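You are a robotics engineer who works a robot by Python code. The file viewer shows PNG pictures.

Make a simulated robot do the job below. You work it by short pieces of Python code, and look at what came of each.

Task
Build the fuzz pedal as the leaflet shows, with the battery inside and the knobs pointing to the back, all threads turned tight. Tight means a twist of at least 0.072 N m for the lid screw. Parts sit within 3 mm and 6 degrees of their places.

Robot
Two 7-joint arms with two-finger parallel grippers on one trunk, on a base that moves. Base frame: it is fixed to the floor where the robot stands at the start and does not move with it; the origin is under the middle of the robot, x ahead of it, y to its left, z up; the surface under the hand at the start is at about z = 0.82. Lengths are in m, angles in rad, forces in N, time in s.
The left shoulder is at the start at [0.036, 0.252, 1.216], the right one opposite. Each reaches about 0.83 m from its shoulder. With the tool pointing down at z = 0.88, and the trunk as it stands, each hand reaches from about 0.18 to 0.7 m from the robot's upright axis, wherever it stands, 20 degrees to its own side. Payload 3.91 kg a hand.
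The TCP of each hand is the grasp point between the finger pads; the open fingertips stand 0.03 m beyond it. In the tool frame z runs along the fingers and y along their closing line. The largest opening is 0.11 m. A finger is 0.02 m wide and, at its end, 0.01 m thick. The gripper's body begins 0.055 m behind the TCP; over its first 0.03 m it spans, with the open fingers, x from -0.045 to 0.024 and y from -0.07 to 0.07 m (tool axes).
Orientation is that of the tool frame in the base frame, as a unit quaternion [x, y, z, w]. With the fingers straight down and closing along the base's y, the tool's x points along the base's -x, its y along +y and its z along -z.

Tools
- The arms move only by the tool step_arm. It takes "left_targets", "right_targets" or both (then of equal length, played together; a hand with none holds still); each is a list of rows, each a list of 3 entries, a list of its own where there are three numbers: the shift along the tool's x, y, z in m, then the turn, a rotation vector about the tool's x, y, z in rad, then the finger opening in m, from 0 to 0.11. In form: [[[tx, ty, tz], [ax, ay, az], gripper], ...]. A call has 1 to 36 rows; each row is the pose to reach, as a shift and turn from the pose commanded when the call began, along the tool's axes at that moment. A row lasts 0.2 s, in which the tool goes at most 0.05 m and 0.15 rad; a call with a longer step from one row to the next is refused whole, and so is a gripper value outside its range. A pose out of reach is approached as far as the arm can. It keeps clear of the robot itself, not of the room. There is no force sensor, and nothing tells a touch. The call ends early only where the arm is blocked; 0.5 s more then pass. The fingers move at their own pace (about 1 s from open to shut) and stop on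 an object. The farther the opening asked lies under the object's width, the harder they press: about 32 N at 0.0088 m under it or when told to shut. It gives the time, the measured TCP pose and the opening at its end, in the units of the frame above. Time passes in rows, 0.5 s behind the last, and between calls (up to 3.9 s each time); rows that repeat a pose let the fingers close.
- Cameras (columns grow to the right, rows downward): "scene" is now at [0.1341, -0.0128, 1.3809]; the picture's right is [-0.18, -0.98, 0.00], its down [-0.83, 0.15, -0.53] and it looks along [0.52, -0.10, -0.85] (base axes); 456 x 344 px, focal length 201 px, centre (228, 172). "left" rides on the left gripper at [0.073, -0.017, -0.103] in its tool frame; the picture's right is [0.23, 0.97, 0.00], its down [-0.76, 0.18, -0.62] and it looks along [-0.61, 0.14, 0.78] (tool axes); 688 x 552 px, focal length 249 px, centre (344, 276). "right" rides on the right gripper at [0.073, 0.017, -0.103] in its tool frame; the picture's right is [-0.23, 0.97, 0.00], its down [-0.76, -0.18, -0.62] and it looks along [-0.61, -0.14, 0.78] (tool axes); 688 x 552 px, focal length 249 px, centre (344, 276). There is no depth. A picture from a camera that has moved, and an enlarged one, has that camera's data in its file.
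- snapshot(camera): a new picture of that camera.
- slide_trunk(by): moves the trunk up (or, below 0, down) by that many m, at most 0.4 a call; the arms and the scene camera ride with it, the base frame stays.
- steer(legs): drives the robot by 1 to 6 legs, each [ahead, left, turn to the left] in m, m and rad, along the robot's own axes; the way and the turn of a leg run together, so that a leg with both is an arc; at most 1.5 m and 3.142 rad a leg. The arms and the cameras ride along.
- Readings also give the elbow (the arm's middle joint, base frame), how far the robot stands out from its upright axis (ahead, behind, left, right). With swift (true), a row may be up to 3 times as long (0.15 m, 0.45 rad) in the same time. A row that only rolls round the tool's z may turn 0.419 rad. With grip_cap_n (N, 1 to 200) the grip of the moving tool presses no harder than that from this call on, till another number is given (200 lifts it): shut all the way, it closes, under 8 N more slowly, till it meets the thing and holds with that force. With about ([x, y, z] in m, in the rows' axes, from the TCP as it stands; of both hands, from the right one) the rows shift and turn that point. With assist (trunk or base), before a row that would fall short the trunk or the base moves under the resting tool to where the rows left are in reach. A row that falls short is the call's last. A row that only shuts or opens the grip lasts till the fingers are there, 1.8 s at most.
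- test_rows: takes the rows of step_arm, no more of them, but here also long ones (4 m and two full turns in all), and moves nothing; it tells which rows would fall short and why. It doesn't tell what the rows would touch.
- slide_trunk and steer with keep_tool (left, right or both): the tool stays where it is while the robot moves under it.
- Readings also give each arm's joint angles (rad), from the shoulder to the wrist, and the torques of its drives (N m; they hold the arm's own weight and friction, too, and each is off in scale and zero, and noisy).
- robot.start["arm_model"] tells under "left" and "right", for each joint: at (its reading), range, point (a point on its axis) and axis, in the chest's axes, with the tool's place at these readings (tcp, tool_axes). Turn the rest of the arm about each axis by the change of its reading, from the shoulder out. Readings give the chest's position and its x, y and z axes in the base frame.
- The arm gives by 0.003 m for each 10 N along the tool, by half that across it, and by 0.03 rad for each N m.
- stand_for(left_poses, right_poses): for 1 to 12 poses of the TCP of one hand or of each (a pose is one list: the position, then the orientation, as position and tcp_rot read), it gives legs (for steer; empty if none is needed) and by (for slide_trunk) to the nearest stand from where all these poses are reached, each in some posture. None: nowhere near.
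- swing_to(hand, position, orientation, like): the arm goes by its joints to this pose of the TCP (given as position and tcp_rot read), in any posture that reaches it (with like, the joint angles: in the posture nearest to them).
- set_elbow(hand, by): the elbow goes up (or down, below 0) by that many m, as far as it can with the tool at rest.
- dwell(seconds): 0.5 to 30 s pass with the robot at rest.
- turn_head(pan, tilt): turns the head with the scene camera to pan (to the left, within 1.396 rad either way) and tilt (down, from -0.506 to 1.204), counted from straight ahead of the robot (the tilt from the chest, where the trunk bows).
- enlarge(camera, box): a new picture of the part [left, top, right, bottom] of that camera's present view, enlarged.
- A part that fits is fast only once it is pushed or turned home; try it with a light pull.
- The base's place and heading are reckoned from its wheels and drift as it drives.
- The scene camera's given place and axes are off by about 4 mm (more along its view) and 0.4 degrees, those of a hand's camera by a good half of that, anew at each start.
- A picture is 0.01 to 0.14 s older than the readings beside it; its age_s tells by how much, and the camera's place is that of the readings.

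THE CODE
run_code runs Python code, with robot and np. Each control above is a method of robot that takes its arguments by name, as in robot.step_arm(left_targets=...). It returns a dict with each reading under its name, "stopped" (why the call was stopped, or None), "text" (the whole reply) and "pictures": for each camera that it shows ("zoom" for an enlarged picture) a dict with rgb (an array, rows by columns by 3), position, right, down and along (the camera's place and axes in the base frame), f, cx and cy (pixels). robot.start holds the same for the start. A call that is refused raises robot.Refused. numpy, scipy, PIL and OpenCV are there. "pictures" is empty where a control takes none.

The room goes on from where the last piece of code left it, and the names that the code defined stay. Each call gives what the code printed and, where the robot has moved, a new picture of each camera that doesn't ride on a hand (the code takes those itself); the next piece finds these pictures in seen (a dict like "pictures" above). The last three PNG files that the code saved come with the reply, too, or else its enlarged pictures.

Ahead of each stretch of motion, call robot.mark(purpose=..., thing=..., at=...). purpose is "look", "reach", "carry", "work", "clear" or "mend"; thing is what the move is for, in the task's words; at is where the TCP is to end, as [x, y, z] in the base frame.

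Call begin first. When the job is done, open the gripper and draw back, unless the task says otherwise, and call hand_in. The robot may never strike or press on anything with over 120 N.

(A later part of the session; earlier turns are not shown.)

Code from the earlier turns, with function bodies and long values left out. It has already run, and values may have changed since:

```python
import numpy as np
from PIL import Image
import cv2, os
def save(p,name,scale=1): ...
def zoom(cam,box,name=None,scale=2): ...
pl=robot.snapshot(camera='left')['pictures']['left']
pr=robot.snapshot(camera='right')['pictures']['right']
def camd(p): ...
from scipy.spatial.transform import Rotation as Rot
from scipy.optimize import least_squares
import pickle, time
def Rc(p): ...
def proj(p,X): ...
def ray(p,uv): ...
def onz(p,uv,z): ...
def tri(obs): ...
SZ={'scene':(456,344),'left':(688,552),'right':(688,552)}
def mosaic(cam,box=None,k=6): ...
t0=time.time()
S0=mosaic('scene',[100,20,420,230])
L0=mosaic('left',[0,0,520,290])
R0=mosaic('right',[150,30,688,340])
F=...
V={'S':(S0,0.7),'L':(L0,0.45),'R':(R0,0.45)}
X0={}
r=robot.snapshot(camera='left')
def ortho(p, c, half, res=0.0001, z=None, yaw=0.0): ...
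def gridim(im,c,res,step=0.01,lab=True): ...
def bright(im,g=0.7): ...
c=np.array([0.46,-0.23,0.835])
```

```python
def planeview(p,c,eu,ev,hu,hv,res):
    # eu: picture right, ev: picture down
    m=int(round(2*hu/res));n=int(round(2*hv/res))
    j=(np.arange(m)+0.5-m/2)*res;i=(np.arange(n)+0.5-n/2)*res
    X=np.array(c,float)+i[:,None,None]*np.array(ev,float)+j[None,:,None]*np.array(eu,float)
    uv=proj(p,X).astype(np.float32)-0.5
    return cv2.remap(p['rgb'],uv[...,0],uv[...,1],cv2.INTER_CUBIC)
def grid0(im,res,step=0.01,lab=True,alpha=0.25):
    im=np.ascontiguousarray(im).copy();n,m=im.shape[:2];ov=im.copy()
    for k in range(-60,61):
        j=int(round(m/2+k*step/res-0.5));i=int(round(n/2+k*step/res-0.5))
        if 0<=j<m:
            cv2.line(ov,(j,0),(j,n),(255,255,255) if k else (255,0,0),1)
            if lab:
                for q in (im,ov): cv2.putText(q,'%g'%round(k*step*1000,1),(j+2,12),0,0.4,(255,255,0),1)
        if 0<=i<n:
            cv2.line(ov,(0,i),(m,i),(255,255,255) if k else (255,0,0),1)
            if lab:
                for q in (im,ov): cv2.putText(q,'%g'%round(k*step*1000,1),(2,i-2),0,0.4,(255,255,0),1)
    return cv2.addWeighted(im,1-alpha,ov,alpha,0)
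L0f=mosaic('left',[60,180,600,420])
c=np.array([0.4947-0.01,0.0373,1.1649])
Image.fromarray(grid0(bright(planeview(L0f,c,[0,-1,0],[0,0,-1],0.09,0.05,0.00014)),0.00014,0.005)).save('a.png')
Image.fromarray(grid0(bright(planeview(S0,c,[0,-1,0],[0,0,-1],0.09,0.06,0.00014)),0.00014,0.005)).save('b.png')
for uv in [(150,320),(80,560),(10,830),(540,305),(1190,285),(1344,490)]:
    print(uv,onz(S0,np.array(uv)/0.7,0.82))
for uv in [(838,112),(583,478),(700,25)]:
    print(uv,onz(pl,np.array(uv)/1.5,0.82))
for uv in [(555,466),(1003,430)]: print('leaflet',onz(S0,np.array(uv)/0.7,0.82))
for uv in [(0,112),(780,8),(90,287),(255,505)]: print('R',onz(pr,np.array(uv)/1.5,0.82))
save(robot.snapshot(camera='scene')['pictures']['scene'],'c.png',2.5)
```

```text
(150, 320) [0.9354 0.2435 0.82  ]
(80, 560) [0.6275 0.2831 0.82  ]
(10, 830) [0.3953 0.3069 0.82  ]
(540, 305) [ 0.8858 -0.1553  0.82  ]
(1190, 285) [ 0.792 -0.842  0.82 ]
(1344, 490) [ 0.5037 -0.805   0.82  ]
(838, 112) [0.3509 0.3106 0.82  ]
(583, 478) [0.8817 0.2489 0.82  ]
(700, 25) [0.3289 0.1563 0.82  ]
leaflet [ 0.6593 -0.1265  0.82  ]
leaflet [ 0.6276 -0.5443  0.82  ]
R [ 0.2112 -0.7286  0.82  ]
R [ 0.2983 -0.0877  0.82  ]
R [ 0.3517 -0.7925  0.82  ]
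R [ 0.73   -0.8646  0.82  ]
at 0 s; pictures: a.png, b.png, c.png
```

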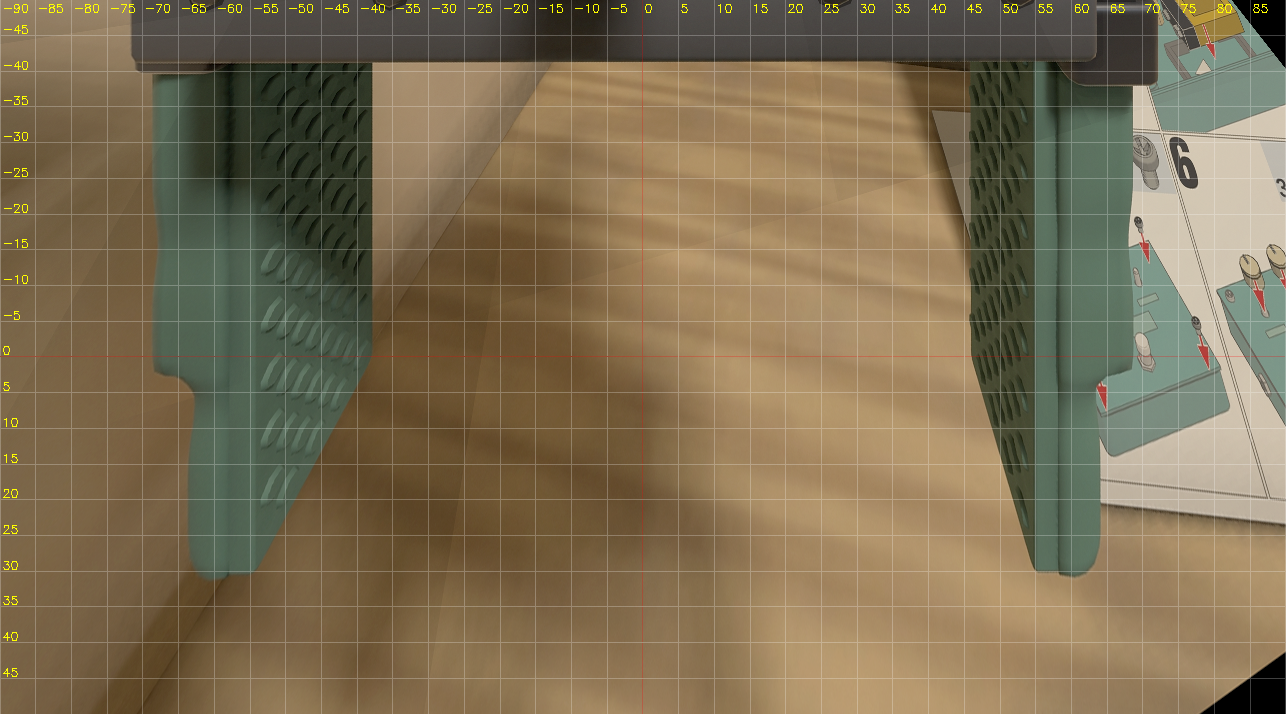

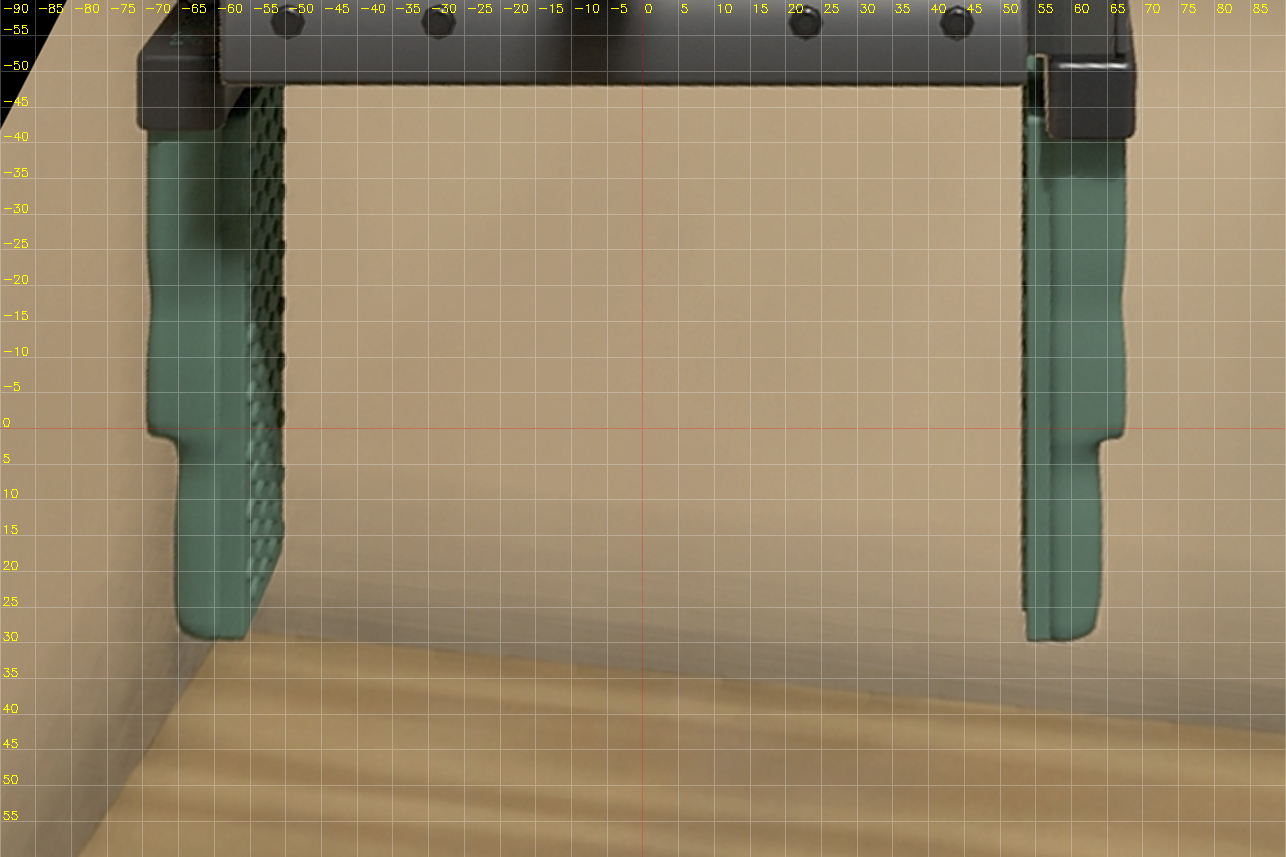

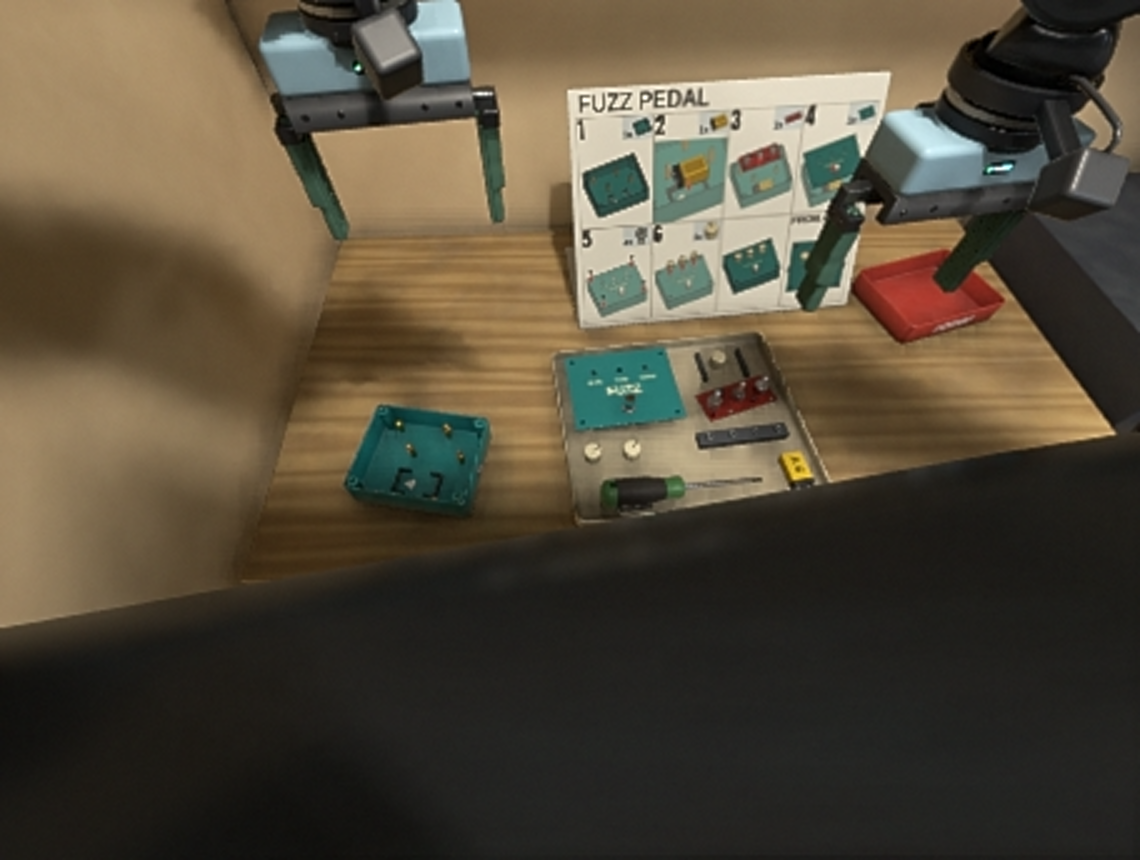

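```python
z=zoom('left',[420,0,688,215]);z['rgb']=bright(z['rgb'],0.55);save(z,'a.png',1.5);zl=z
z=zoom('right',[540,240,688,400]);z['rgb']=bright(z['rgb'],0.8);save(z,'b.png',1.5);zr=z
z=zoom('scene',[0,0,200,260]);z['rgb']=bright(z['rgb'],0.8);save(z,'c.png',2.5);zs=z
```

```text
at 0 s; pictures: a.png, b.png, c.png
```

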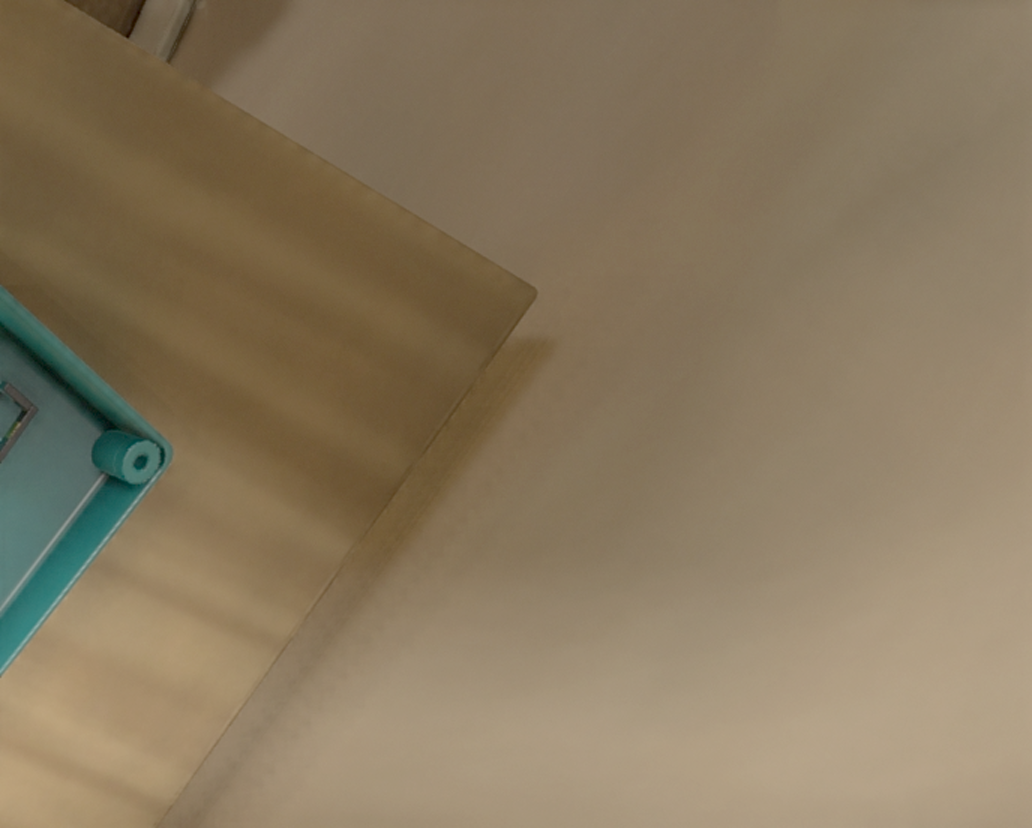

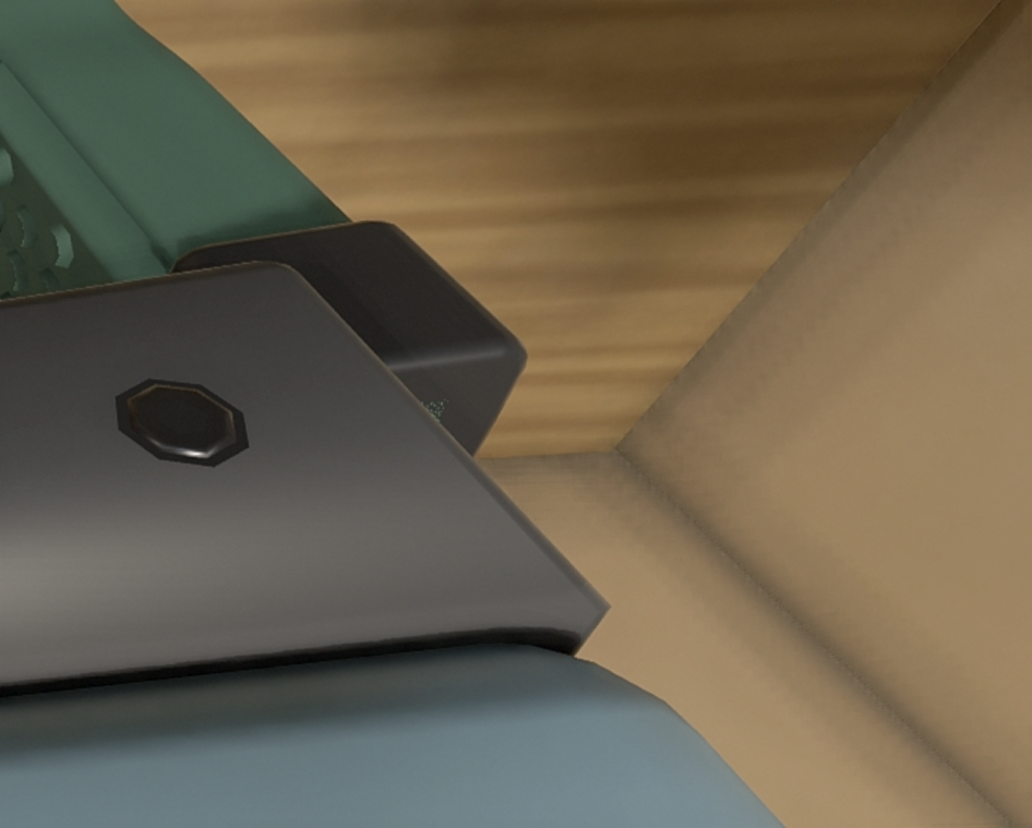

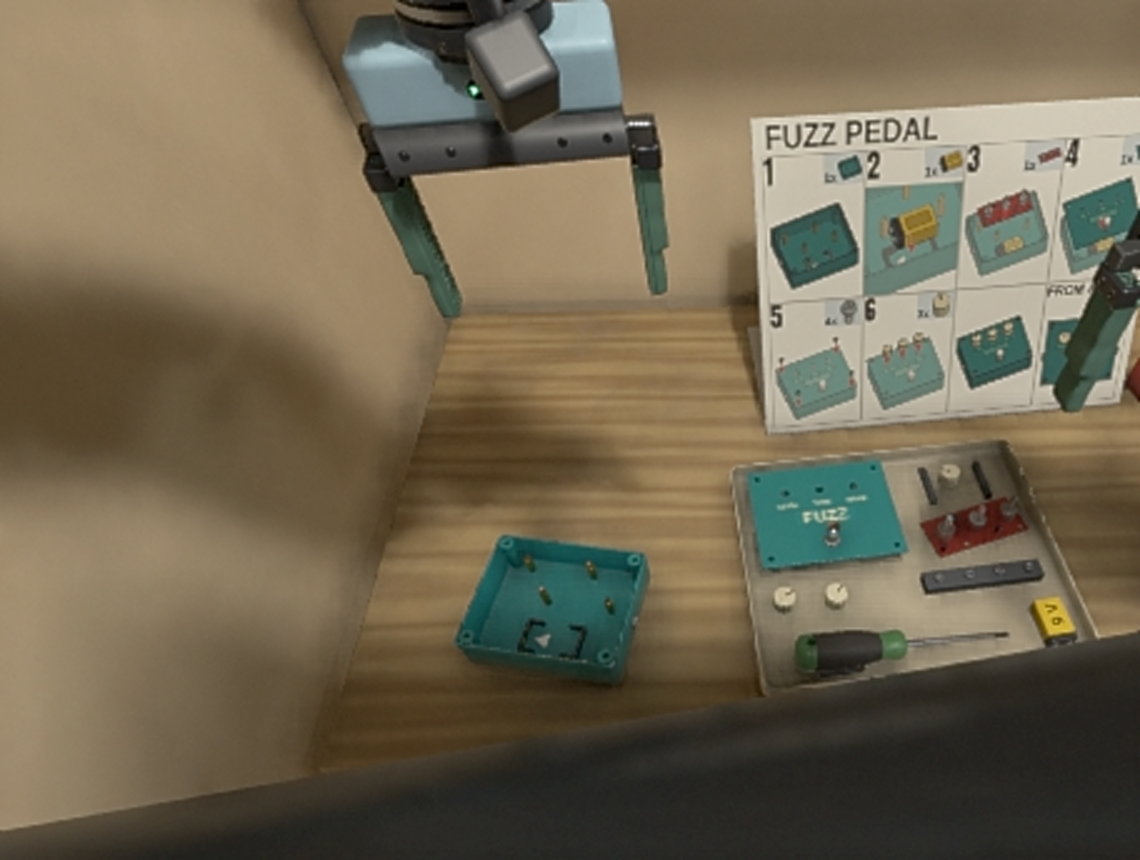

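```python
print('skirting',onz(zl,np.array([178,35])/1.5,0.08),onz(zl,np.array([135,20])/1.5,0.0))
print(onz(zl,np.array([537,292])/1.5,0.82),onz(zl,np.array([160,826])/1.5,0.82),onz(zr,np.array([615,450])/1.5,0.82))
def Rz(a): return Rot.from_rotvec([0,0,a])
RD=Rot.from_quat([0,1,0,0])
def down(yaw): return Rz(yaw)*RD
def rows_from(p0,R0_,poses):
    return [[list(map(float,R0_.inv().apply(np.array(p)-p0))),list(map(float,(R0_.inv()*R).as_rotvec())),float(g)] for p,R,g in poses]
p0=np.array(robot.start['right_position'])
r=robot.test_rows(right_targets=rows_from(p0,RD,[([0.365,-0.342,0.90],down(0),0.05),([0.365,-0.342,0.856],down(0),0.05),([0.365,-0.342,0.95],down(0),0.05),([0.431,0.117,0.95],down(np.radians(-109)),0.05),([0.431,0.117,0.86],down(np.radians(-109)),0.05)]))
print(r)
```

```text
skirting [0.1591 0.3711 0.08  ] [0.1417 0.352  0.    ]
[0.3518 0.3126 0.82  ] [0.5702 0.2857 0.82  ] [0.9481 0.2401 0.82  ]
{'stopped': None, 'text': 'right hand would fall short: row 4, 5 (row 4: joint 1, 2 at its end (1 is at the shoulder); short by 0.245 m and 0.995 rad; another posture of the arm reaches the last pose; with assist the robot looks for a place from which the rows are in reach)', 'right hand would fall short': 'row 4, 5 (row 4: joint 1, 2 at its end (1 is at the shoulder); short by 0.245 m and 0.995 rad; another posture of the arm reaches the last pose; with assist the robot looks for a place from which the rows are in reach)', 'pictures': {}}
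at 0 s; pictures: scene
```

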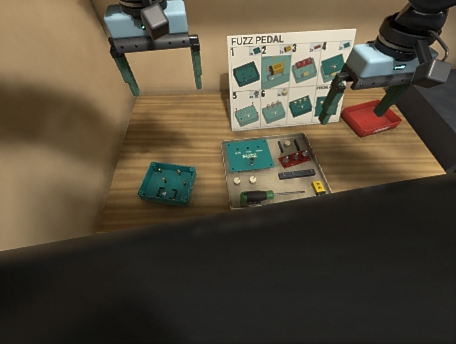

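```python
AM=robot.start['arm_model']
def chestT(st):
    A=np.array(st['chest axes'],float).T;U,S,Vt=np.linalg.svd(A);return np.array(st['chest position'],float),U@Vt
CH0=chestT(robot.start)
def rodr(a,t):
    K=np.array([[0,-a[2],a[1]],[a[2],0,-a[0]],[-a[1],a[0],0]]);return np.eye(3)+np.sin(t)*K+(1-np.cos(t))*K@K
MD={}
for h in AM:
    m=AM[h];ax=np.array(m['axis'],float);ax/=np.linalg.norm(ax,axis=1,keepdims=True)
    T=np.array(m['tool_axes'],float).T;U,S,Vt=np.linalg.svd(T)
    MD[h]=dict(at=np.array(m['at']),lo=np.array(m['range'])[:,0],hi=np.array(m['range'])[:,1],pt=np.array(m['point']),ax=ax,tcp=np.array(m['tcp']),R=U@Vt)
def fk(h,q,ch=None):
    ch=ch or CH0;m=MD[h];R=ch[1].copy();t=ch[0].copy();P=[];A=[]
    for i in range(7):
        P.append(R@m['pt'][i]+t);A.append(R@m['ax'][i])
        Ri=rodr(m['ax'][i],q[i]-m['at'][i]);t=t+R@(m['pt'][i]-Ri@m['pt'][i]);R=R@Ri
    return R@m['tcp']+t,R@m['R'],np.array(P),np.array(A)
def jac(h,q,ch=None):
    p,R,P,A=fk(h,q,ch);return p,R,P,np.vstack([np.cross(A,p-P).T,A.T])
def ik(h,p,R,q0,ch=None,it=60,lim=True):
    q=np.array(q0,float);m=MD[h];Rm=R.as_matrix()
    for k in range(it):
        pp,RR,P,J=jac(h,q,ch);e=np.r_[np.array(p)-pp,0.3*Rot.from_matrix(Rm@RR.T).as_rotvec()];J[3:]*=0.3
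        if np.linalg.norm(e)<1e-5:break
        dq=J.T@np.linalg.solve(J@J.T+1e-4*np.eye(6),e)
        if lim:
            bad=((q<=m['lo']+1e-6)&(dq<0))|((q>=m['hi']-1e-6)&(dq>0))
            if bad.any():
                J[:,bad]=0;dq=J.T@np.linalg.solve(J@J.T+1e-4*np.eye(6),e)
        q=q+dq*min(1,0.4/max(np.abs(dq).max(),1e-9))
        if lim:q=np.clip(q,m['lo'],m['hi'])
    return q,np.linalg.norm(e)
def allsol(h,p,R,ch=None,n=80,seed=0):
    rng=np.random.default_rng(seed);m=MD[h];out=[]
    for k in range(n):
        q,e=ik(h,p,R,rng.uniform(m['lo'],m['hi']),ch)
        if e<1e-4: out.append((q,fk(h,q,ch)[2][3],np.minimum(q-m['lo'],m['hi']-q).min()))
    return out
for h in MD:
    p,R,P,A=fk(h,robot.start[h+'_joint angles']);print(h,p,P[1],P[3],P[5]);print(fk(h,[0,0,0,0,0,0,0],(np.zeros(3),np.eye(3)))[2])
def showsol(h,p,R,ch=None,n=80):
    s=allsol(h,p,R,ch,n);s.sort(key=lambda x:x[1][2])
    for q,e,mg in s[::max(1,len(s)//10)]:print('   ',q.round(2),e.round(3),round(mg,2))
print('R batt');showsol('right',[0.365,-0.342,0.856],down(0))
print('R holder');showsol('right',[0.431,0.117,0.86],down(np.radians(-109)))
print('R LB drive');showsol('right',[0.5255,0.15,1.05],down(0.6))
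print(robot.stand_for(right_poses=[[0.5255,0.15,1.05,0,1,0,0],[0.431,0.181,1.05,0,1,0,0],[0.365,-0.342,0.856,0,1,0,0],[0.5255,0.15,0.90,0,1,0,0]]))
```

```text
left [0.4957 0.0369 1.1633] [0.0372 0.2512 1.2158] [0.3023 0.2683 1.4186] [0.4957 0.0368 1.3533]
[[ 0.02    0.182   0.    ]
 [ 0.02    0.252   0.    ]
 [ 0.02    0.252  -0.0999]
 [ 0.05    0.2519 -0.3328]
 [ 0.0201  0.2519 -0.4311]
 [ 0.0201  0.2519 -0.64  ]
 [ 0.0202  0.2518 -0.695 ]]
right [ 0.3885 -0.3141  1.1293] [ 0.0372 -0.2528  1.2158] [ 0.1576 -0.5     1.4058] [ 0.3884 -0.3142  1.3193]
[[ 0.02   -0.182   0.    ]
 [ 0.02   -0.252   0.    ]
 [ 0.0201 -0.252  -0.0998]
 [ 0.0501 -0.252  -0.3328]
 [ 0.0201 -0.252  -0.4311]
 [ 0.02   -0.252  -0.64  ]
 [ 0.02   -0.252  -0.6949]]
R batt
    [ 0.38  0.58 -0.1   2.07  0.65 -2.    0.38] [ 0.09  -0.432  0.938] 0.0
    [ 0.41  0.73 -0.23  2.07  0.79 -1.89  0.51] [ 0.095 -0.47   0.969] 0.11
    [ 0.75  1.11 -0.8   2.07 -2.07  1.53 -2.35] [ 0.13  -0.541  1.074] 0.45
    [-1.15  2.02  0.85  2.07  1.3  -1.01  1.01] [ 0.203 -0.543  1.216] 0.0
    [ 2.13  1.05 -2.48  2.07 -1.81  0.91 -2.11] [ 0.218 -0.533  1.239] 0.09
    [ 2.18  1.01 -2.56  2.07 -1.79  0.86 -2.09] [ 0.226 -0.526  1.251] 0.0
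    [ 2.15 -0.39  2.51  2.07 -1.4  -0.72 -1.62] [ 0.346 -0.141  1.28 ] 0.01
    [ 2.18 -0.35  2.56  2.07 -1.42 -0.67 -1.64] [ 0.348 -0.154  1.29 ] 0.01
    [ 2.19 -0.34  2.57  2.07  1.72  0.66  1.5 ] [ 0.348 -0.156  1.291] 0.0
    [-0.74  2.57  0.1   2.07  1.52 -0.37  1.17] [ 0.294 -0.431  1.333] 0.0
R holder
    [ 0.91 -0.4  -0.72  1.18  0.14 -1.88  2.74] [ 0.227 -0.105  0.984] 0.0
    [ 0.91 -0.4  -0.72  1.18  0.14 -1.88  2.74] [ 0.227 -0.105  0.984] 0.0
    [ 0.91 -0.4  -0.72  1.18  0.14 -1.88  2.74] [ 0.227 -0.105  0.984] 0.0
    [ 1.   -0.31 -0.89  1.18 -2.76  1.85 -0.26] [ 0.253 -0.128  0.993] 0.09
    [ 1.07 -0.27 -0.99  1.18  0.51 -1.81  2.96] [ 0.268 -0.141  1.002] 0.04
    [ 1.1  -0.25 -1.04  1.18 -2.56  1.79 -0.14] [ 0.276 -0.147  1.008] 0.16
    [ 1.4  -0.15 -1.47  1.18 -2.06  1.55  0.08] [ 0.328 -0.173  1.072] 0.25
    [ 1.54 -0.15 -1.67  1.18 -1.85  1.4   0.13] [ 0.344 -0.173  1.109] 0.25
    [ 1.61 -0.16 -1.77  1.18 -1.75  1.33  0.15] [ 0.349 -0.17   1.128] 0.24
    [ 1.87 -0.27 -2.16  1.18  1.83 -1.03 -3.  ] [ 0.351 -0.14   1.201] 0.0
R LB drive
{'stopped': None, 'text': 'legs: [[-0.075, 0.075, 0.0], [0.0, 0.0, 0.524]]\nby: -0.1', 'legs': [[-0.075, 0.075, 0.0], [0.0, 0.0, 0.524]], 'by': -0.1, 'pictures': {}}
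at 0 s; pictures: scene
```

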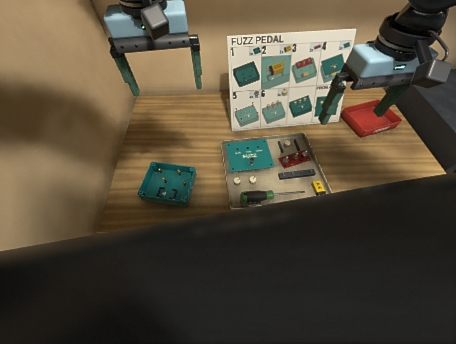

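```python
T=mosaic('right',[0,0,688,100],k=3);T['rgb']=bright(T['rgb'],0.5);save(T,'a.png',0.8)
for u in [0,150,250,344,450,520]:
    print(u,onz(pr,[u,0],0.0),onz(pr,[u,0],0.3),onz(pr,[u,0],0.6))
for poses in ([[0.5255,0.15,1.05,0,1,0,0]],[[0.431,0.117,0.86,0,1,0,0]],[[0.431,0.181,1.05,0,1,0,0]],[[0.431,0.181,0.90,0,1,0,0]]):
    print(robot.stand_for(right_poses=poses)['text'])
```

```text
0 [-0.1481 -1.3775  0.    ] [-0.0352 -1.1146  0.3   ] [ 0.0777 -0.8516  0.6   ]
150 [-0.0331 -0.8861  0.    ] [ 0.0518 -0.7427  0.3   ] [ 0.1367 -0.5994  0.6   ]
250 [ 0.0436 -0.5585  0.    ] [ 0.1098 -0.4949  0.3   ] [ 0.176  -0.4313  0.6   ]
344 [ 0.1157 -0.2506  0.    ] [ 0.1644 -0.2619  0.3   ] [ 0.213  -0.2732  0.6   ]
450 [0.1969 0.0966 0.    ] [0.2258 0.0008 0.3   ] [ 0.2547 -0.095   0.6   ]
520 [0.2506 0.3258 0.    ] [0.2664 0.1742 0.3   ] [0.2823 0.0226 0.6   ]
legs: [[0.0, 0.0, 0.524]]
by: 0.0
legs: [[0.0, 0.0, 0.262]]
by: 0.0
legs: [[0.0, 0.0, 0.524]]
by: -0.1
legs: [[0.0, 0.0, 0.524]]
by: 0.0
at 0 s; pictures: scene, a.png
```

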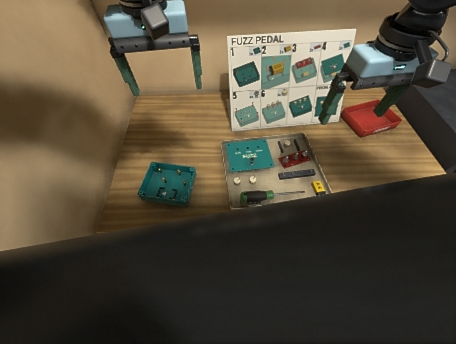

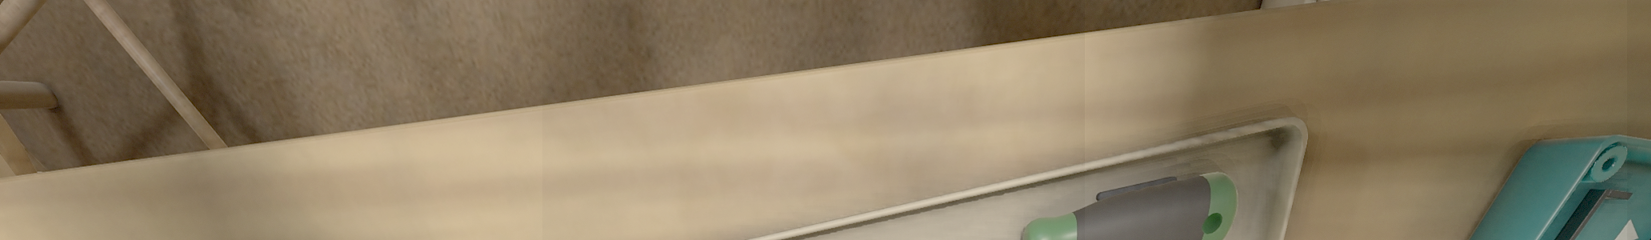

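```python
def az(p,uv):
    d=ray(p,uv);return np.array(p['position'][:2]),d[:2]/np.linalg.norm(d[:2])
print([np.degrees(np.arctan2(*az(zr,np.array(u)/1.5)[1][::-1])) for u in [(720,552),(850,675),(1005,822)]])
print([np.degrees(np.arctan2(*az(zs,np.array(u)/2.5)[1][::-1])) for u in [(302,2),(330,62),(355,118)]])
o1,d1=az(zr,np.array([850,675])/1.5);o2,d2=az(zs,np.array([330,62])/2.5)
t=np.linalg.solve(np.c_[d1,-d2],o2-o1);print('corner',o1+t[0]*d1)
def stand(x,y,th,dz=0):
    R=Rz(th).as_matrix();return np.array([x,y,dz])+R@CH0[0],R@CH0[1]
def wallgap(P): return (0.351-0.122*(P[...,0]-0.159)-P[...,1])*0.993
def tilt(azim,pitch,camup=True):
    # tool z points to azimuth, pitch below the horizontal
    z=np.array([np.cos(azim)*np.cos(pitch),np.sin(azim)*np.cos(pitch),-np.sin(pitch)])
    x=np.array([np.cos(azim)*np.sin(pitch),np.sin(azim)*np.sin(pitch),np.cos(pitch)])*(1 if camup else -1)
    return Rot.from_matrix(np.c_[x,np.cross(z,x),z])
D=np.radians
def best(h,p,R,ch,n=30):
    s=allsol(h,p,R,ch,n)
    if not s: return None
    if h=='left':
        s=[x for x in s if wallgap(x[1])>0.09] 
        if not s: return 'wall'
    q,e,mg=max(s,key=lambda x:x[2]);return q.round(2),e.round(3),round(mg,2),round(float(wallgap(e)),3)
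for st in [(0,0,D(20)),(-0.02,-0.04,D(25)),(-0.03,-0.05,D(30))]:
    ch=stand(*st);print('stand',st)
    for n,p,R in [('LBdrive',[0.5255,0.15,1.05],down(0.9)),('LFdrive',[0.431,0.181,1.05],down(0.9)),('RFdrive',[0.391,0.066,1.05],down(0.9)),('LFput',[0.431,0.181,0.9],down(0.9)),('scr4',[0.426,-0.342,0.865],down(0)),('kn1',[0.433,-0.099,0.86],down(0)),('kn3',[0.551,-0.305,0.86],down(0)),('hand',[0.37,-0.02,1.09],down(0.8))]:
        print('  R',n,best('right',p,R,ch))
    for n,p,R in [('steady',[0.407,0.124,0.893],tilt(D(-19),D(25))),('hand',[0.37,-0.02,1.015],tilt(D(-40),0)),('park',[0.28,0.19,1.0],tilt(D(-15),D(15)))]:
        print('  L',n,best('left',p,R,ch))
```

```text
[np.float64(40.291782208251554), np.float64(40.2941931059554), np.float64(40.290886624340224)]
[np.float64(17.899800119308477), np.float64(17.87151082451861), np.float64(17.909755119953353)]
corner [0.9682 0.2562]
stand (0, 0, np.float64(0.3490658503988659))
  R LBdrive (array([ 2.1 ,  0.18, -1.87,  1.27,  1.87, -1.4 ,  0.47]), array([ 0.438, -0.143,  1.284]), np.float64(0.58), 0.456)
  R LFdrive (array([ 2.19,  0.1 , -1.92,  1.49, -1.21,  1.3 , -2.4 ]), array([ 0.423, -0.119,  1.313]), np.float64(0.5), 0.435)
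  R RFdrive (array([ 2.23,  0.43, -1.89,  2.  , -1.33,  1.29, -2.21]), array([ 0.44 , -0.229,  1.317]), np.float64(0.51), 0.542)
  R LFput (array([ 1.67,  0.12, -1.69,  1.41,  1.4 , -1.4 ,  0.77]), array([ 0.432, -0.122,  1.148]), np.float64(0.52), 0.437)
  R scr4 (array([-0.24,  1.1 ,  0.29,  2.13, -2.07,  1.55, -2.43]), array([ 0.177, -0.524,  1.077]), np.float64(0.39), 0.866)
  R kn1 (array([ 1.1 ,  0.92, -1.2 ,  2.09,  1.06, -1.56,  1.43]), array([ 0.365, -0.4  ,  1.069]), np.float64(0.43), 0.72)
  R kn3 (array([ 1.62,  1.3 , -1.77,  1.7 ,  1.44, -1.14,  0.79]), array([ 0.334, -0.481,  1.181]), np.float64(0.79), 0.805)
  R hand (array([ 1.87,  0.71, -1.35,  2.26,  1.72, -1.74,  1.11]), array([ 0.443, -0.314,  1.223]), np.float64(0.25), 0.626)
  L steady (array([ 0.23,  0.01, -0.55,  2.03,  0.14, -0.84,  2.97]), array([-0.045,  0.237,  0.882]), np.float64(0.03), 0.138)
  L hand (array([ 0.18, -0.13, -0.73,  2.1 , -2.61,  0.66, -0.62]), array([-0.044,  0.185,  0.888]), np.float64(0.26), 0.19)
  L park None
stand (-0.02, -0.04, np.float64(0.4363323129985824))
  R LBdrive (array([ 2.09,  0.17, -1.9 ,  1.14,  1.9 , -1.41,  0.44]), array([ 0.428, -0.14 ,  1.281]), np.float64(0.57), 0.455)
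  R LFdrive (array([ 2.19,  0.09, -1.97,  1.37, -1.17,  1.3 , -2.44]), array([ 0.411, -0.119,  1.311]), np.float64(0.49), 0.436)
  R RFdrive (array([ 2.22,  0.43, -1.91,  1.91, -1.32,  1.3 , -2.21]), array([ 0.439, -0.23 ,  1.315]), np.float64(0.6), 0.543)
  R LFput (array([ 1.69,  0.11, -1.7 ,  1.29,  1.44, -1.38,  0.74]), array([ 0.421, -0.121,  1.153]), np.float64(0.51), 0.437)
  R scr4 (array([-0.25,  1.05,  0.31,  2.16, -2.1 ,  1.59, -2.35]), array([ 0.192, -0.543,  1.065]), np.float64(0.36), 0.884)
  R kn1 (array([ 1.14,  0.91, -1.22,  2.04,  1.08, -1.54,  1.49]), array([ 0.383, -0.403,  1.073]), np.float64(0.46), 0.721)
  R kn3 (array([ 1.55,  1.33, -1.7 ,  1.72,  1.42, -1.15,  0.86]), array([ 0.346, -0.497,  1.179]), np.float64(0.8), 0.819)
  R hand (array([ 2.28,  0.7 , -1.81,  2.19, -1.3 ,  1.42, -2.07]), array([ 0.431, -0.32 ,  1.319]), np.float64(0.32), 0.633)
  L steady (array([ 0.31, -0.05, -0.48,  1.92, -2.82,  0.88, -0.37]), array([-0.051,  0.19 ,  0.884]), np.float64(0.04), 0.185)
  L hand (array([ 0.32, -0.08, -0.72,  2.03, -2.44,  0.67, -0.63]), array([-0.046,  0.175,  0.886]), np.float64(0.32), 0.2)
  L park (array([ 0.08,  0.26, -0.35,  2.5 ,  0.42, -0.9 ,  2.95]), array([-0.163,  0.253,  0.893]), np.float64(0.01), 0.137)
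stand (-0.03, -0.05, np.float64(0.5235987755982988))
  R LBdrive (array([ 2.1 ,  0.27, -1.9 ,  1.19,  1.88, -1.41,  0.48]), array([ 0.439, -0.143,  1.28 ]), np.float64(0.6), 0.457)
  R LFdrive (array([ 2.19,  0.18, -1.98,  1.41, -1.19,  1.3 , -2.41]), array([ 0.421, -0.119,  1.311]), np.float64(0.58), 0.435)
  R RFdrive (array([ 2.23,  0.52, -1.93,  1.94, -1.33,  1.31, -2.18]), array([ 0.447, -0.229,  1.313]), np.float64(0.57), 0.541)
  R LFput (array([ 1.72,  0.2 , -1.73,  1.33,  1.47, -1.35,  0.77]), array([ 0.431, -0.119,  1.161]), np.float64(0.6), 0.434)
  R scr4 (array([-0.57,  1.13,  0.52,  2.18, -2.03,  1.42, -2.26]), array([ 0.212, -0.557,  1.113]), np.float64(0.33), 0.895)
  R kn1 (array([ 1.09,  1.  , -1.18,  2.07,  1.09, -1.51,  1.53]), array([ 0.393, -0.403,  1.082]), np.float64(0.44), 0.721)
  R kn3 (array([ 1.33,  1.43, -1.48,  1.75,  1.41, -1.15,  0.87]), array([ 0.349, -0.499,  1.18 ]), np.float64(0.76), 0.821)
  R hand (array([ 2.3 ,  0.79, -1.83,  2.22, -1.3 ,  1.43, -2.04]), array([ 0.44 , -0.319,  1.315]), np.float64(0.3), 0.631)
  L steady (array([ 0.39, -0.09, -0.51,  1.82, -2.76,  0.88, -0.43]), array([-0.053,  0.175,  0.889]), np.float64(0.1), 0.201)
  L hand (array([ 0.54,  0.04, -0.9 ,  1.95, -2.45,  0.53, -0.4 ]), array([-0.032,  0.226,  0.897]), np.float64(0.42), 0.148)
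  L park (array([ 0.07, -0.19, -0.18,  2.41, -2.55,  1.18, -0.69]), array([-0.127,  0.104,  0.892]), np.float64(0.1), 0.28)
at 0 s; pictures: none, as the robot has not moved
```

```python
from scipy import ndimage as ndi
from scipy.optimize import minimize
def circfit(p,c,r,search=0.0012,rtol=0.12,res=None,arc=None,sig=None):
    res=res or r/40
    half=r*1.5+search
    im=ortho(p,c,half,res);n=im.shape[0]
    g=np.sqrt(im.astype(np.float32)/255)
    dist=np.linalg.norm(np.array(c)-p['position']);s=sig or max(1.0,0.6*dist/p['f']/res)
    gx=np.stack([ndi.gaussian_filter(g[...,k],s,order=(0,1)) for k in range(3)],-1)
    gy=np.stack([ndi.gaussian_filter(g[...,k],s,order=(1,0)) for k in range(3)],-1)
    a=np.linspace(0,2*np.pi,72,endpoint=False) if arc is None else np.linspace(arc[0],arc[1],60)
    ca,sa=np.cos(a),np.sin(a)
    def score(U,V,R):
        U,V,R=[np.atleast_1d(t).astype(np.float32) for t in (U,V,R)]
        x=(U[:,None]+R[:,None]*ca).astype(np.float32);y=(V[:,None]+R[:,None]*sa).astype(np.float32)
        if len(U)==1:
            GX=np.stack([ndi.map_coordinates(gx[...,k],[y,x],order=1) for k in range(3)],-1);GY=np.stack([ndi.map_coordinates(gy[...,k],[y,x],order=1) for k in range(3)],-1)
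        else:
            GX=cv2.remap(gx,x,y,cv2.INTER_LINEAR);GY=cv2.remap(gy,x,y,cv2.INTER_LINEAR)
        rad=np.linalg.norm(GX*ca[:,None]+GY*sa[:,None],axis=-1)
        return np.sqrt(rad).mean(1)
    k=search/res;st=max(1,k/14);o=np.arange(-k,k+0.1,st)+n/2-0.5
    U,Vv,R=[t.ravel() for t in np.meshgrid(o,o,r/res*np.linspace(1-rtol,1+rtol,9))]
    sc=score(U,Vv,R);i=sc.argmax()
    x0=np.array([U[i],Vv[i],R[i]])
    x=minimize(lambda x:-score(*x)[0],x0,method='Nelder-Mead',options=dict(xatol=0.02,fatol=1e-7,initial_simplex=np.vstack([x0,x0+np.eye(3)*0.8]))).x
    X=np.array([c[0]-(x[1]+0.5-n/2)*res,c[1]-(x[0]+0.5-n/2)*res,c[2]])
    vis=cv2.resize(bright(im),(150,150),interpolation=cv2.INTER_AREA);f=150/n
    for t in np.linspace(0,2*np.pi,16,endpoint=False):
        cv2.circle(vis,(int(((x[0]+.5+x[2]*np.cos(t))*f-.5)*16),int(((x[1]+.5+x[2]*np.sin(t))*f-.5)*16)),12,(255,0,255),-1,cv2.LINE_AA,4)
    return X,x[2]*res,vis
def sheet(items,name,cols=9):
    ims=[]
    for t,im in items:
        im=np.ascontiguousarray(im).copy();cv2.putText(im,t,(2,11),0,0.38,(255,255,0),1,cv2.LINE_AA);ims.append(im)
    cols=min(cols,len(ims))
    while len(ims)%cols: ims.append(np.zeros_like(ims[0]))
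    Image.fromarray(np.vstack([np.hstack(ims[i:i+cols]) for i in range(0,len(ims),cols)])).save(name)
RAD={'lidL':0.003,'lidR':0.003,'lidp':0.0042,'sw':0.007,'box':0.0023,'scr':0.004,'sh':0.0028,'ph':0.0023,'kn':0.0102}
def radius(n):
    for k in RAD:
        if n.startswith(k): return RAD[k]
OBS={};items=[]
for n,o in F.items():
    r=radius(n)
    if r is None: continue
    for k,uv in o.items():
        p=V[k][0];c=onz(p,np.array(uv)/V[k][1],X0[n][2])
        X,rr,vis=circfit(p,c,r);OBS[(k+'0',n)]=proj(p,X);items.append(('%s %s %.1f'%(k,n,rr*2000),vis))
sheet(items,'a.png',10)
```

```text
at 0 s; pictures: a.png
```

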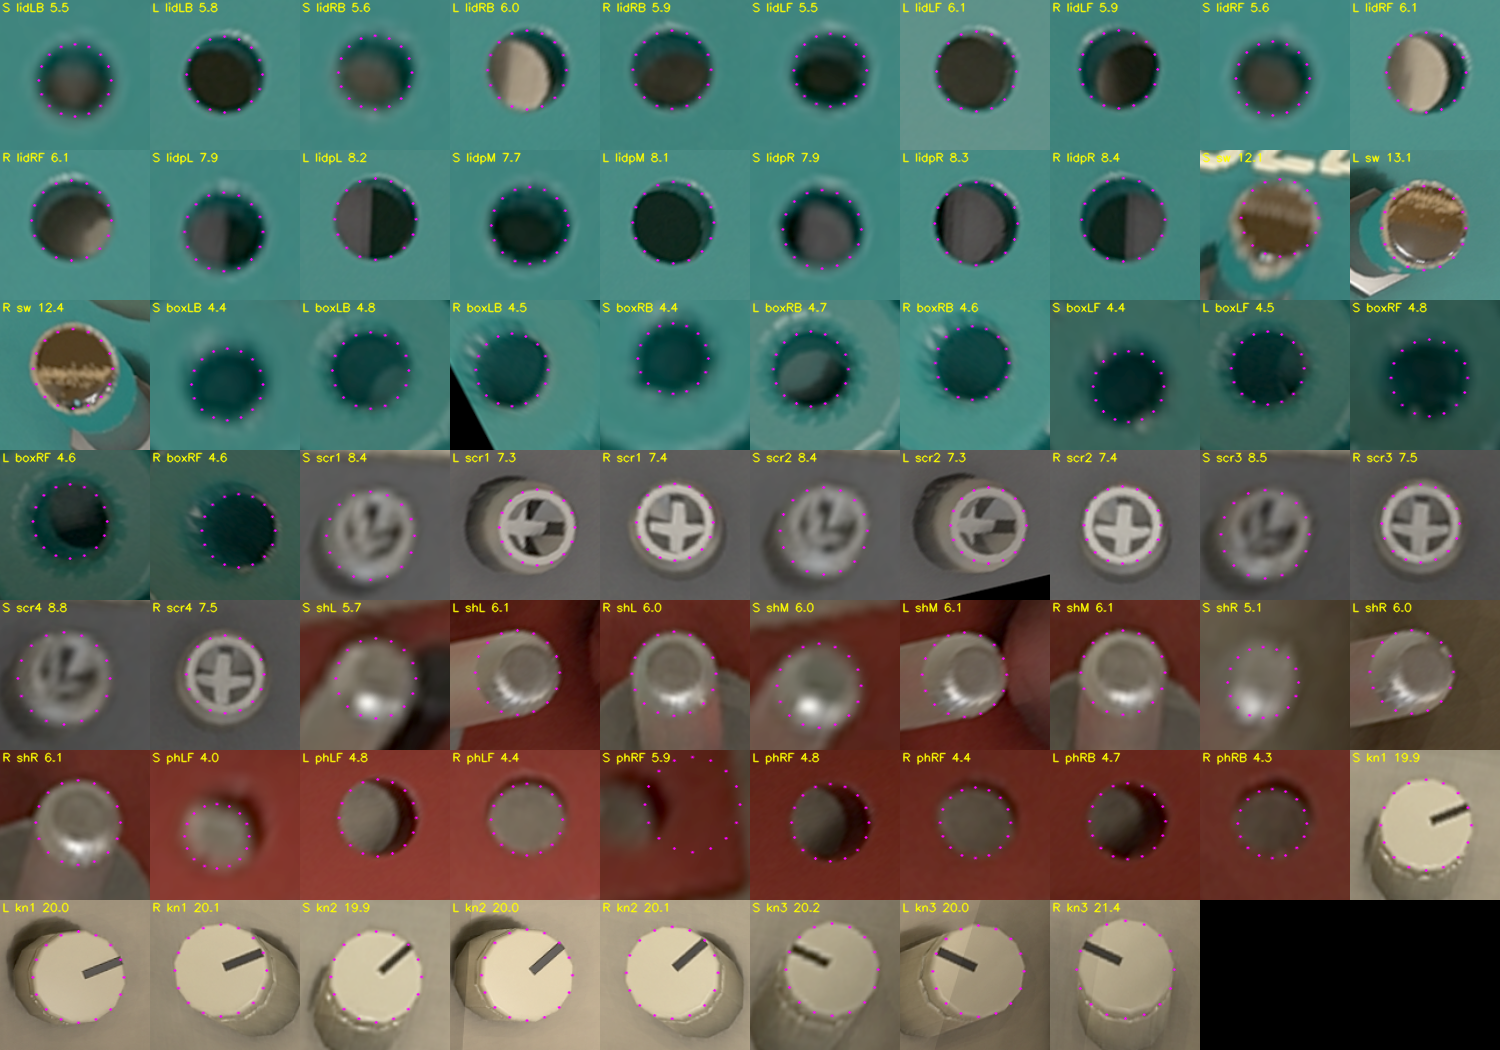

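```python
for k in [('S0','phRF'),('S0','sw'),('R0','kn3'),('S0','shR'),('S0','phLF'),('R0','boxRF'),('S0','scr3'),('S0','scr4'),('S0','scr1'),('S0','scr2')]: OBS.pop(k,None)
VIEW={'S0':S0,'L0':L0,'R0':R0}
def adj(p,d):
    # d: shift (3) and turn (3) in the camera's own axes
    R=Rc(p);q=dict(p);q['position']=np.array(p['position'])+R@d[:3];R2=R@Rot.from_rotvec(d[3:6]).as_matrix()
    q['right'],q['down'],q['along']=R2.T;return q
def ba0():
    names=[n for n in X0 if sum((v,n) in OBS for v in VIEW)>=2]
    cams=['scene','left','right']
    def unpack(x): return {c:x[6*i:6*i+6] for i,c in enumerate(cams)},{n:x[18+3*i:21+3*i] for i,n in enumerate(names)}
    def f(x):
        C,X=unpack(x);r=[];PV={v:adj(p,C[p['cam']]) for v,p in VIEW.items()}
        for (v,n),uv in OBS.items():
            if n in X: r+=list((proj(PV[v],X[n])-uv)/0.5)
        for c in cams:
            s=1 if c=='scene' else 0.55
            r+=list(C[c][:3]/(0.003*s))+list(C[c][3:]/(0.005*s))
        for g in ['lid','box','kn','sh','ph','scr']:
            z=np.array([X[n][2] for n in names if n.startswith(g)]);r+=list((z-z.mean())/0.0001)
        return np.array(r)
    x0=np.r_[np.zeros(18),np.concatenate([X0[n] for n in names])]
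    s=least_squares(f,x0,loss='soft_l1',x_scale=0.001);C,X=unpack(s.x)
    cov=np.linalg.inv(s.jac.T@s.jac);sd=np.sqrt(np.diag(cov))
    print('rms',np.sqrt(np.mean(s.fun**2)))
    for i,c in enumerate(cams):print(c,C[c]*1000,sd[6*i:6*i+6]*1000)
    for i,n in enumerate(names):print(n,X[n],sd[18+3*i:21+3*i]*1000)
    return C,X
CAL,X1=ba0()
S0a,L0a,R0a=[adj(p,CAL[p['cam']]) for p in (S0,L0,R0)]
for a,b in [('lidLB','lidRB'),('lidLF','lidRF'),('lidLB','lidLF'),('lidRB','lidRF'),('boxLB','boxRB'),('boxLF','boxRF'),('boxLB','boxLF'),('boxRB','boxRF'),('shL','shM'),('lidpL','lidpM'),('lidpM','lidpR'),('scr1','scr2')]:
    d=X1[a]-X1[b];print(a,b,np.linalg.norm(d)*1000,np.degrees(np.arctan2(d[1],d[0])))
c=np.array([0.368,-0.22,0.838])
ims=[grid0(bright(ortho(p,c,(0.035,0.15),0.0002)),0.0002) for p in (S0a,R0a)]
Image.fromarray(np.vstack(ims)).save('a.png')
```

```text
rms 0.39455160748989576
scene [ 1.6571  1.8566 -2.7758  3.4207  2.3228 -1.0218] [1.9055 2.2386 2.5802 2.3168 2.3656 2.0899]
left [-0.9949  1.9576 -0.9665 -0.1524 -0.1261  1.8287] [1.7212 2.1769 1.7226 1.9524 1.6696 2.1604]
right [ 1.3164 -1.5441  2.0365 -1.4815 -0.3512 -2.9452] [2.171  1.9202 1.7544 2.1397 1.6452 2.0558]
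lidLB [ 0.5738 -0.1009  0.8451] [2.9305 1.6178 3.875 ]
lidRB [ 0.568  -0.2252  0.8451] [2.888  1.9056 3.8749]
lidLF [ 0.4744 -0.0963  0.8451] [2.3123 1.5853 3.8723]
lidRF [ 0.4686 -0.2205  0.8451] [2.2914 1.8503 3.8741]
lidpL [ 0.5507 -0.1262  0.8451] [2.7707 1.6118 3.8749]
lidpM [ 0.5491 -0.162   0.8451] [2.7589 1.671  3.8748]
lidpR [ 0.5474 -0.1978  0.8451] [2.7473 1.7805 3.8743]
sw [ 0.4849 -0.1589  0.8673] [2.3598 1.6304 3.6979]
boxLB [0.5265 0.1495 0.8624] [2.7013 2.7995 3.7682]
boxRB [0.4854 0.0321 0.8624] [2.3953 2.0092 3.759 ]
boxLF [0.4326 0.1826 0.8624] [2.2064 3.0463 3.7634]
boxRF [0.3914 0.0651 0.8624] [1.9944 2.2011 3.7632]
scr1 [ 0.4273 -0.251   0.8414] [2.117  1.995  3.9187]
scr2 [ 0.4259 -0.2808  0.8414] [2.1223 2.1666 3.9205]
shL [ 0.4818 -0.2772  0.8574] [2.3722 2.1439 3.7952]
shM [ 0.4876 -0.3125  0.8574] [2.417  2.3671 3.7969]
shR [ 0.4935 -0.3478  0.8574] [2.4649 2.6092 3.7995]
phLF [ 0.4678 -0.2977  0.8272] [2.3254 2.2786 4.0454]
phRF [ 0.478  -0.3595  0.8273] [2.406  2.7007 4.0486]
phRB [ 0.507  -0.3274  0.8272] [2.5502 2.4833 4.0466]
kn1 [ 0.4332 -0.1008  0.8418] [2.12   1.5759 3.8938]
kn2 [ 0.4281 -0.1499  0.8418] [2.0992 1.6106 3.8943]
kn3 [ 0.5507 -0.3059  0.8418] [2.8016 2.3727 3.8956]
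lidLB lidRB 124.4075812330404 87.30965137483489
lidLF lidRF 124.41628394269603 87.33129790721887
lidLB lidLF 99.54694436664559 -2.6628499577248816
lidRB lidRF 99.49994459912334 -2.6578306903704503
boxLB boxRB 124.34300263054855 70.70376839922177
boxLF boxRF 124.50581083482754 70.69762258199985
boxLB boxLF 99.57415036939837 -19.421980569531165
boxRB boxRF 99.58728255932938 -19.328295543701646
shL shM 35.79030678186486 99.41124338123254
lidpL lidpM 35.91014974074817 87.38876093355317
lidpM lidpR 35.8360282265832 87.25577030827888
scr1 scr2 29.853620191840687 87.29496380835418
at 0 s; pictures: a.png
```

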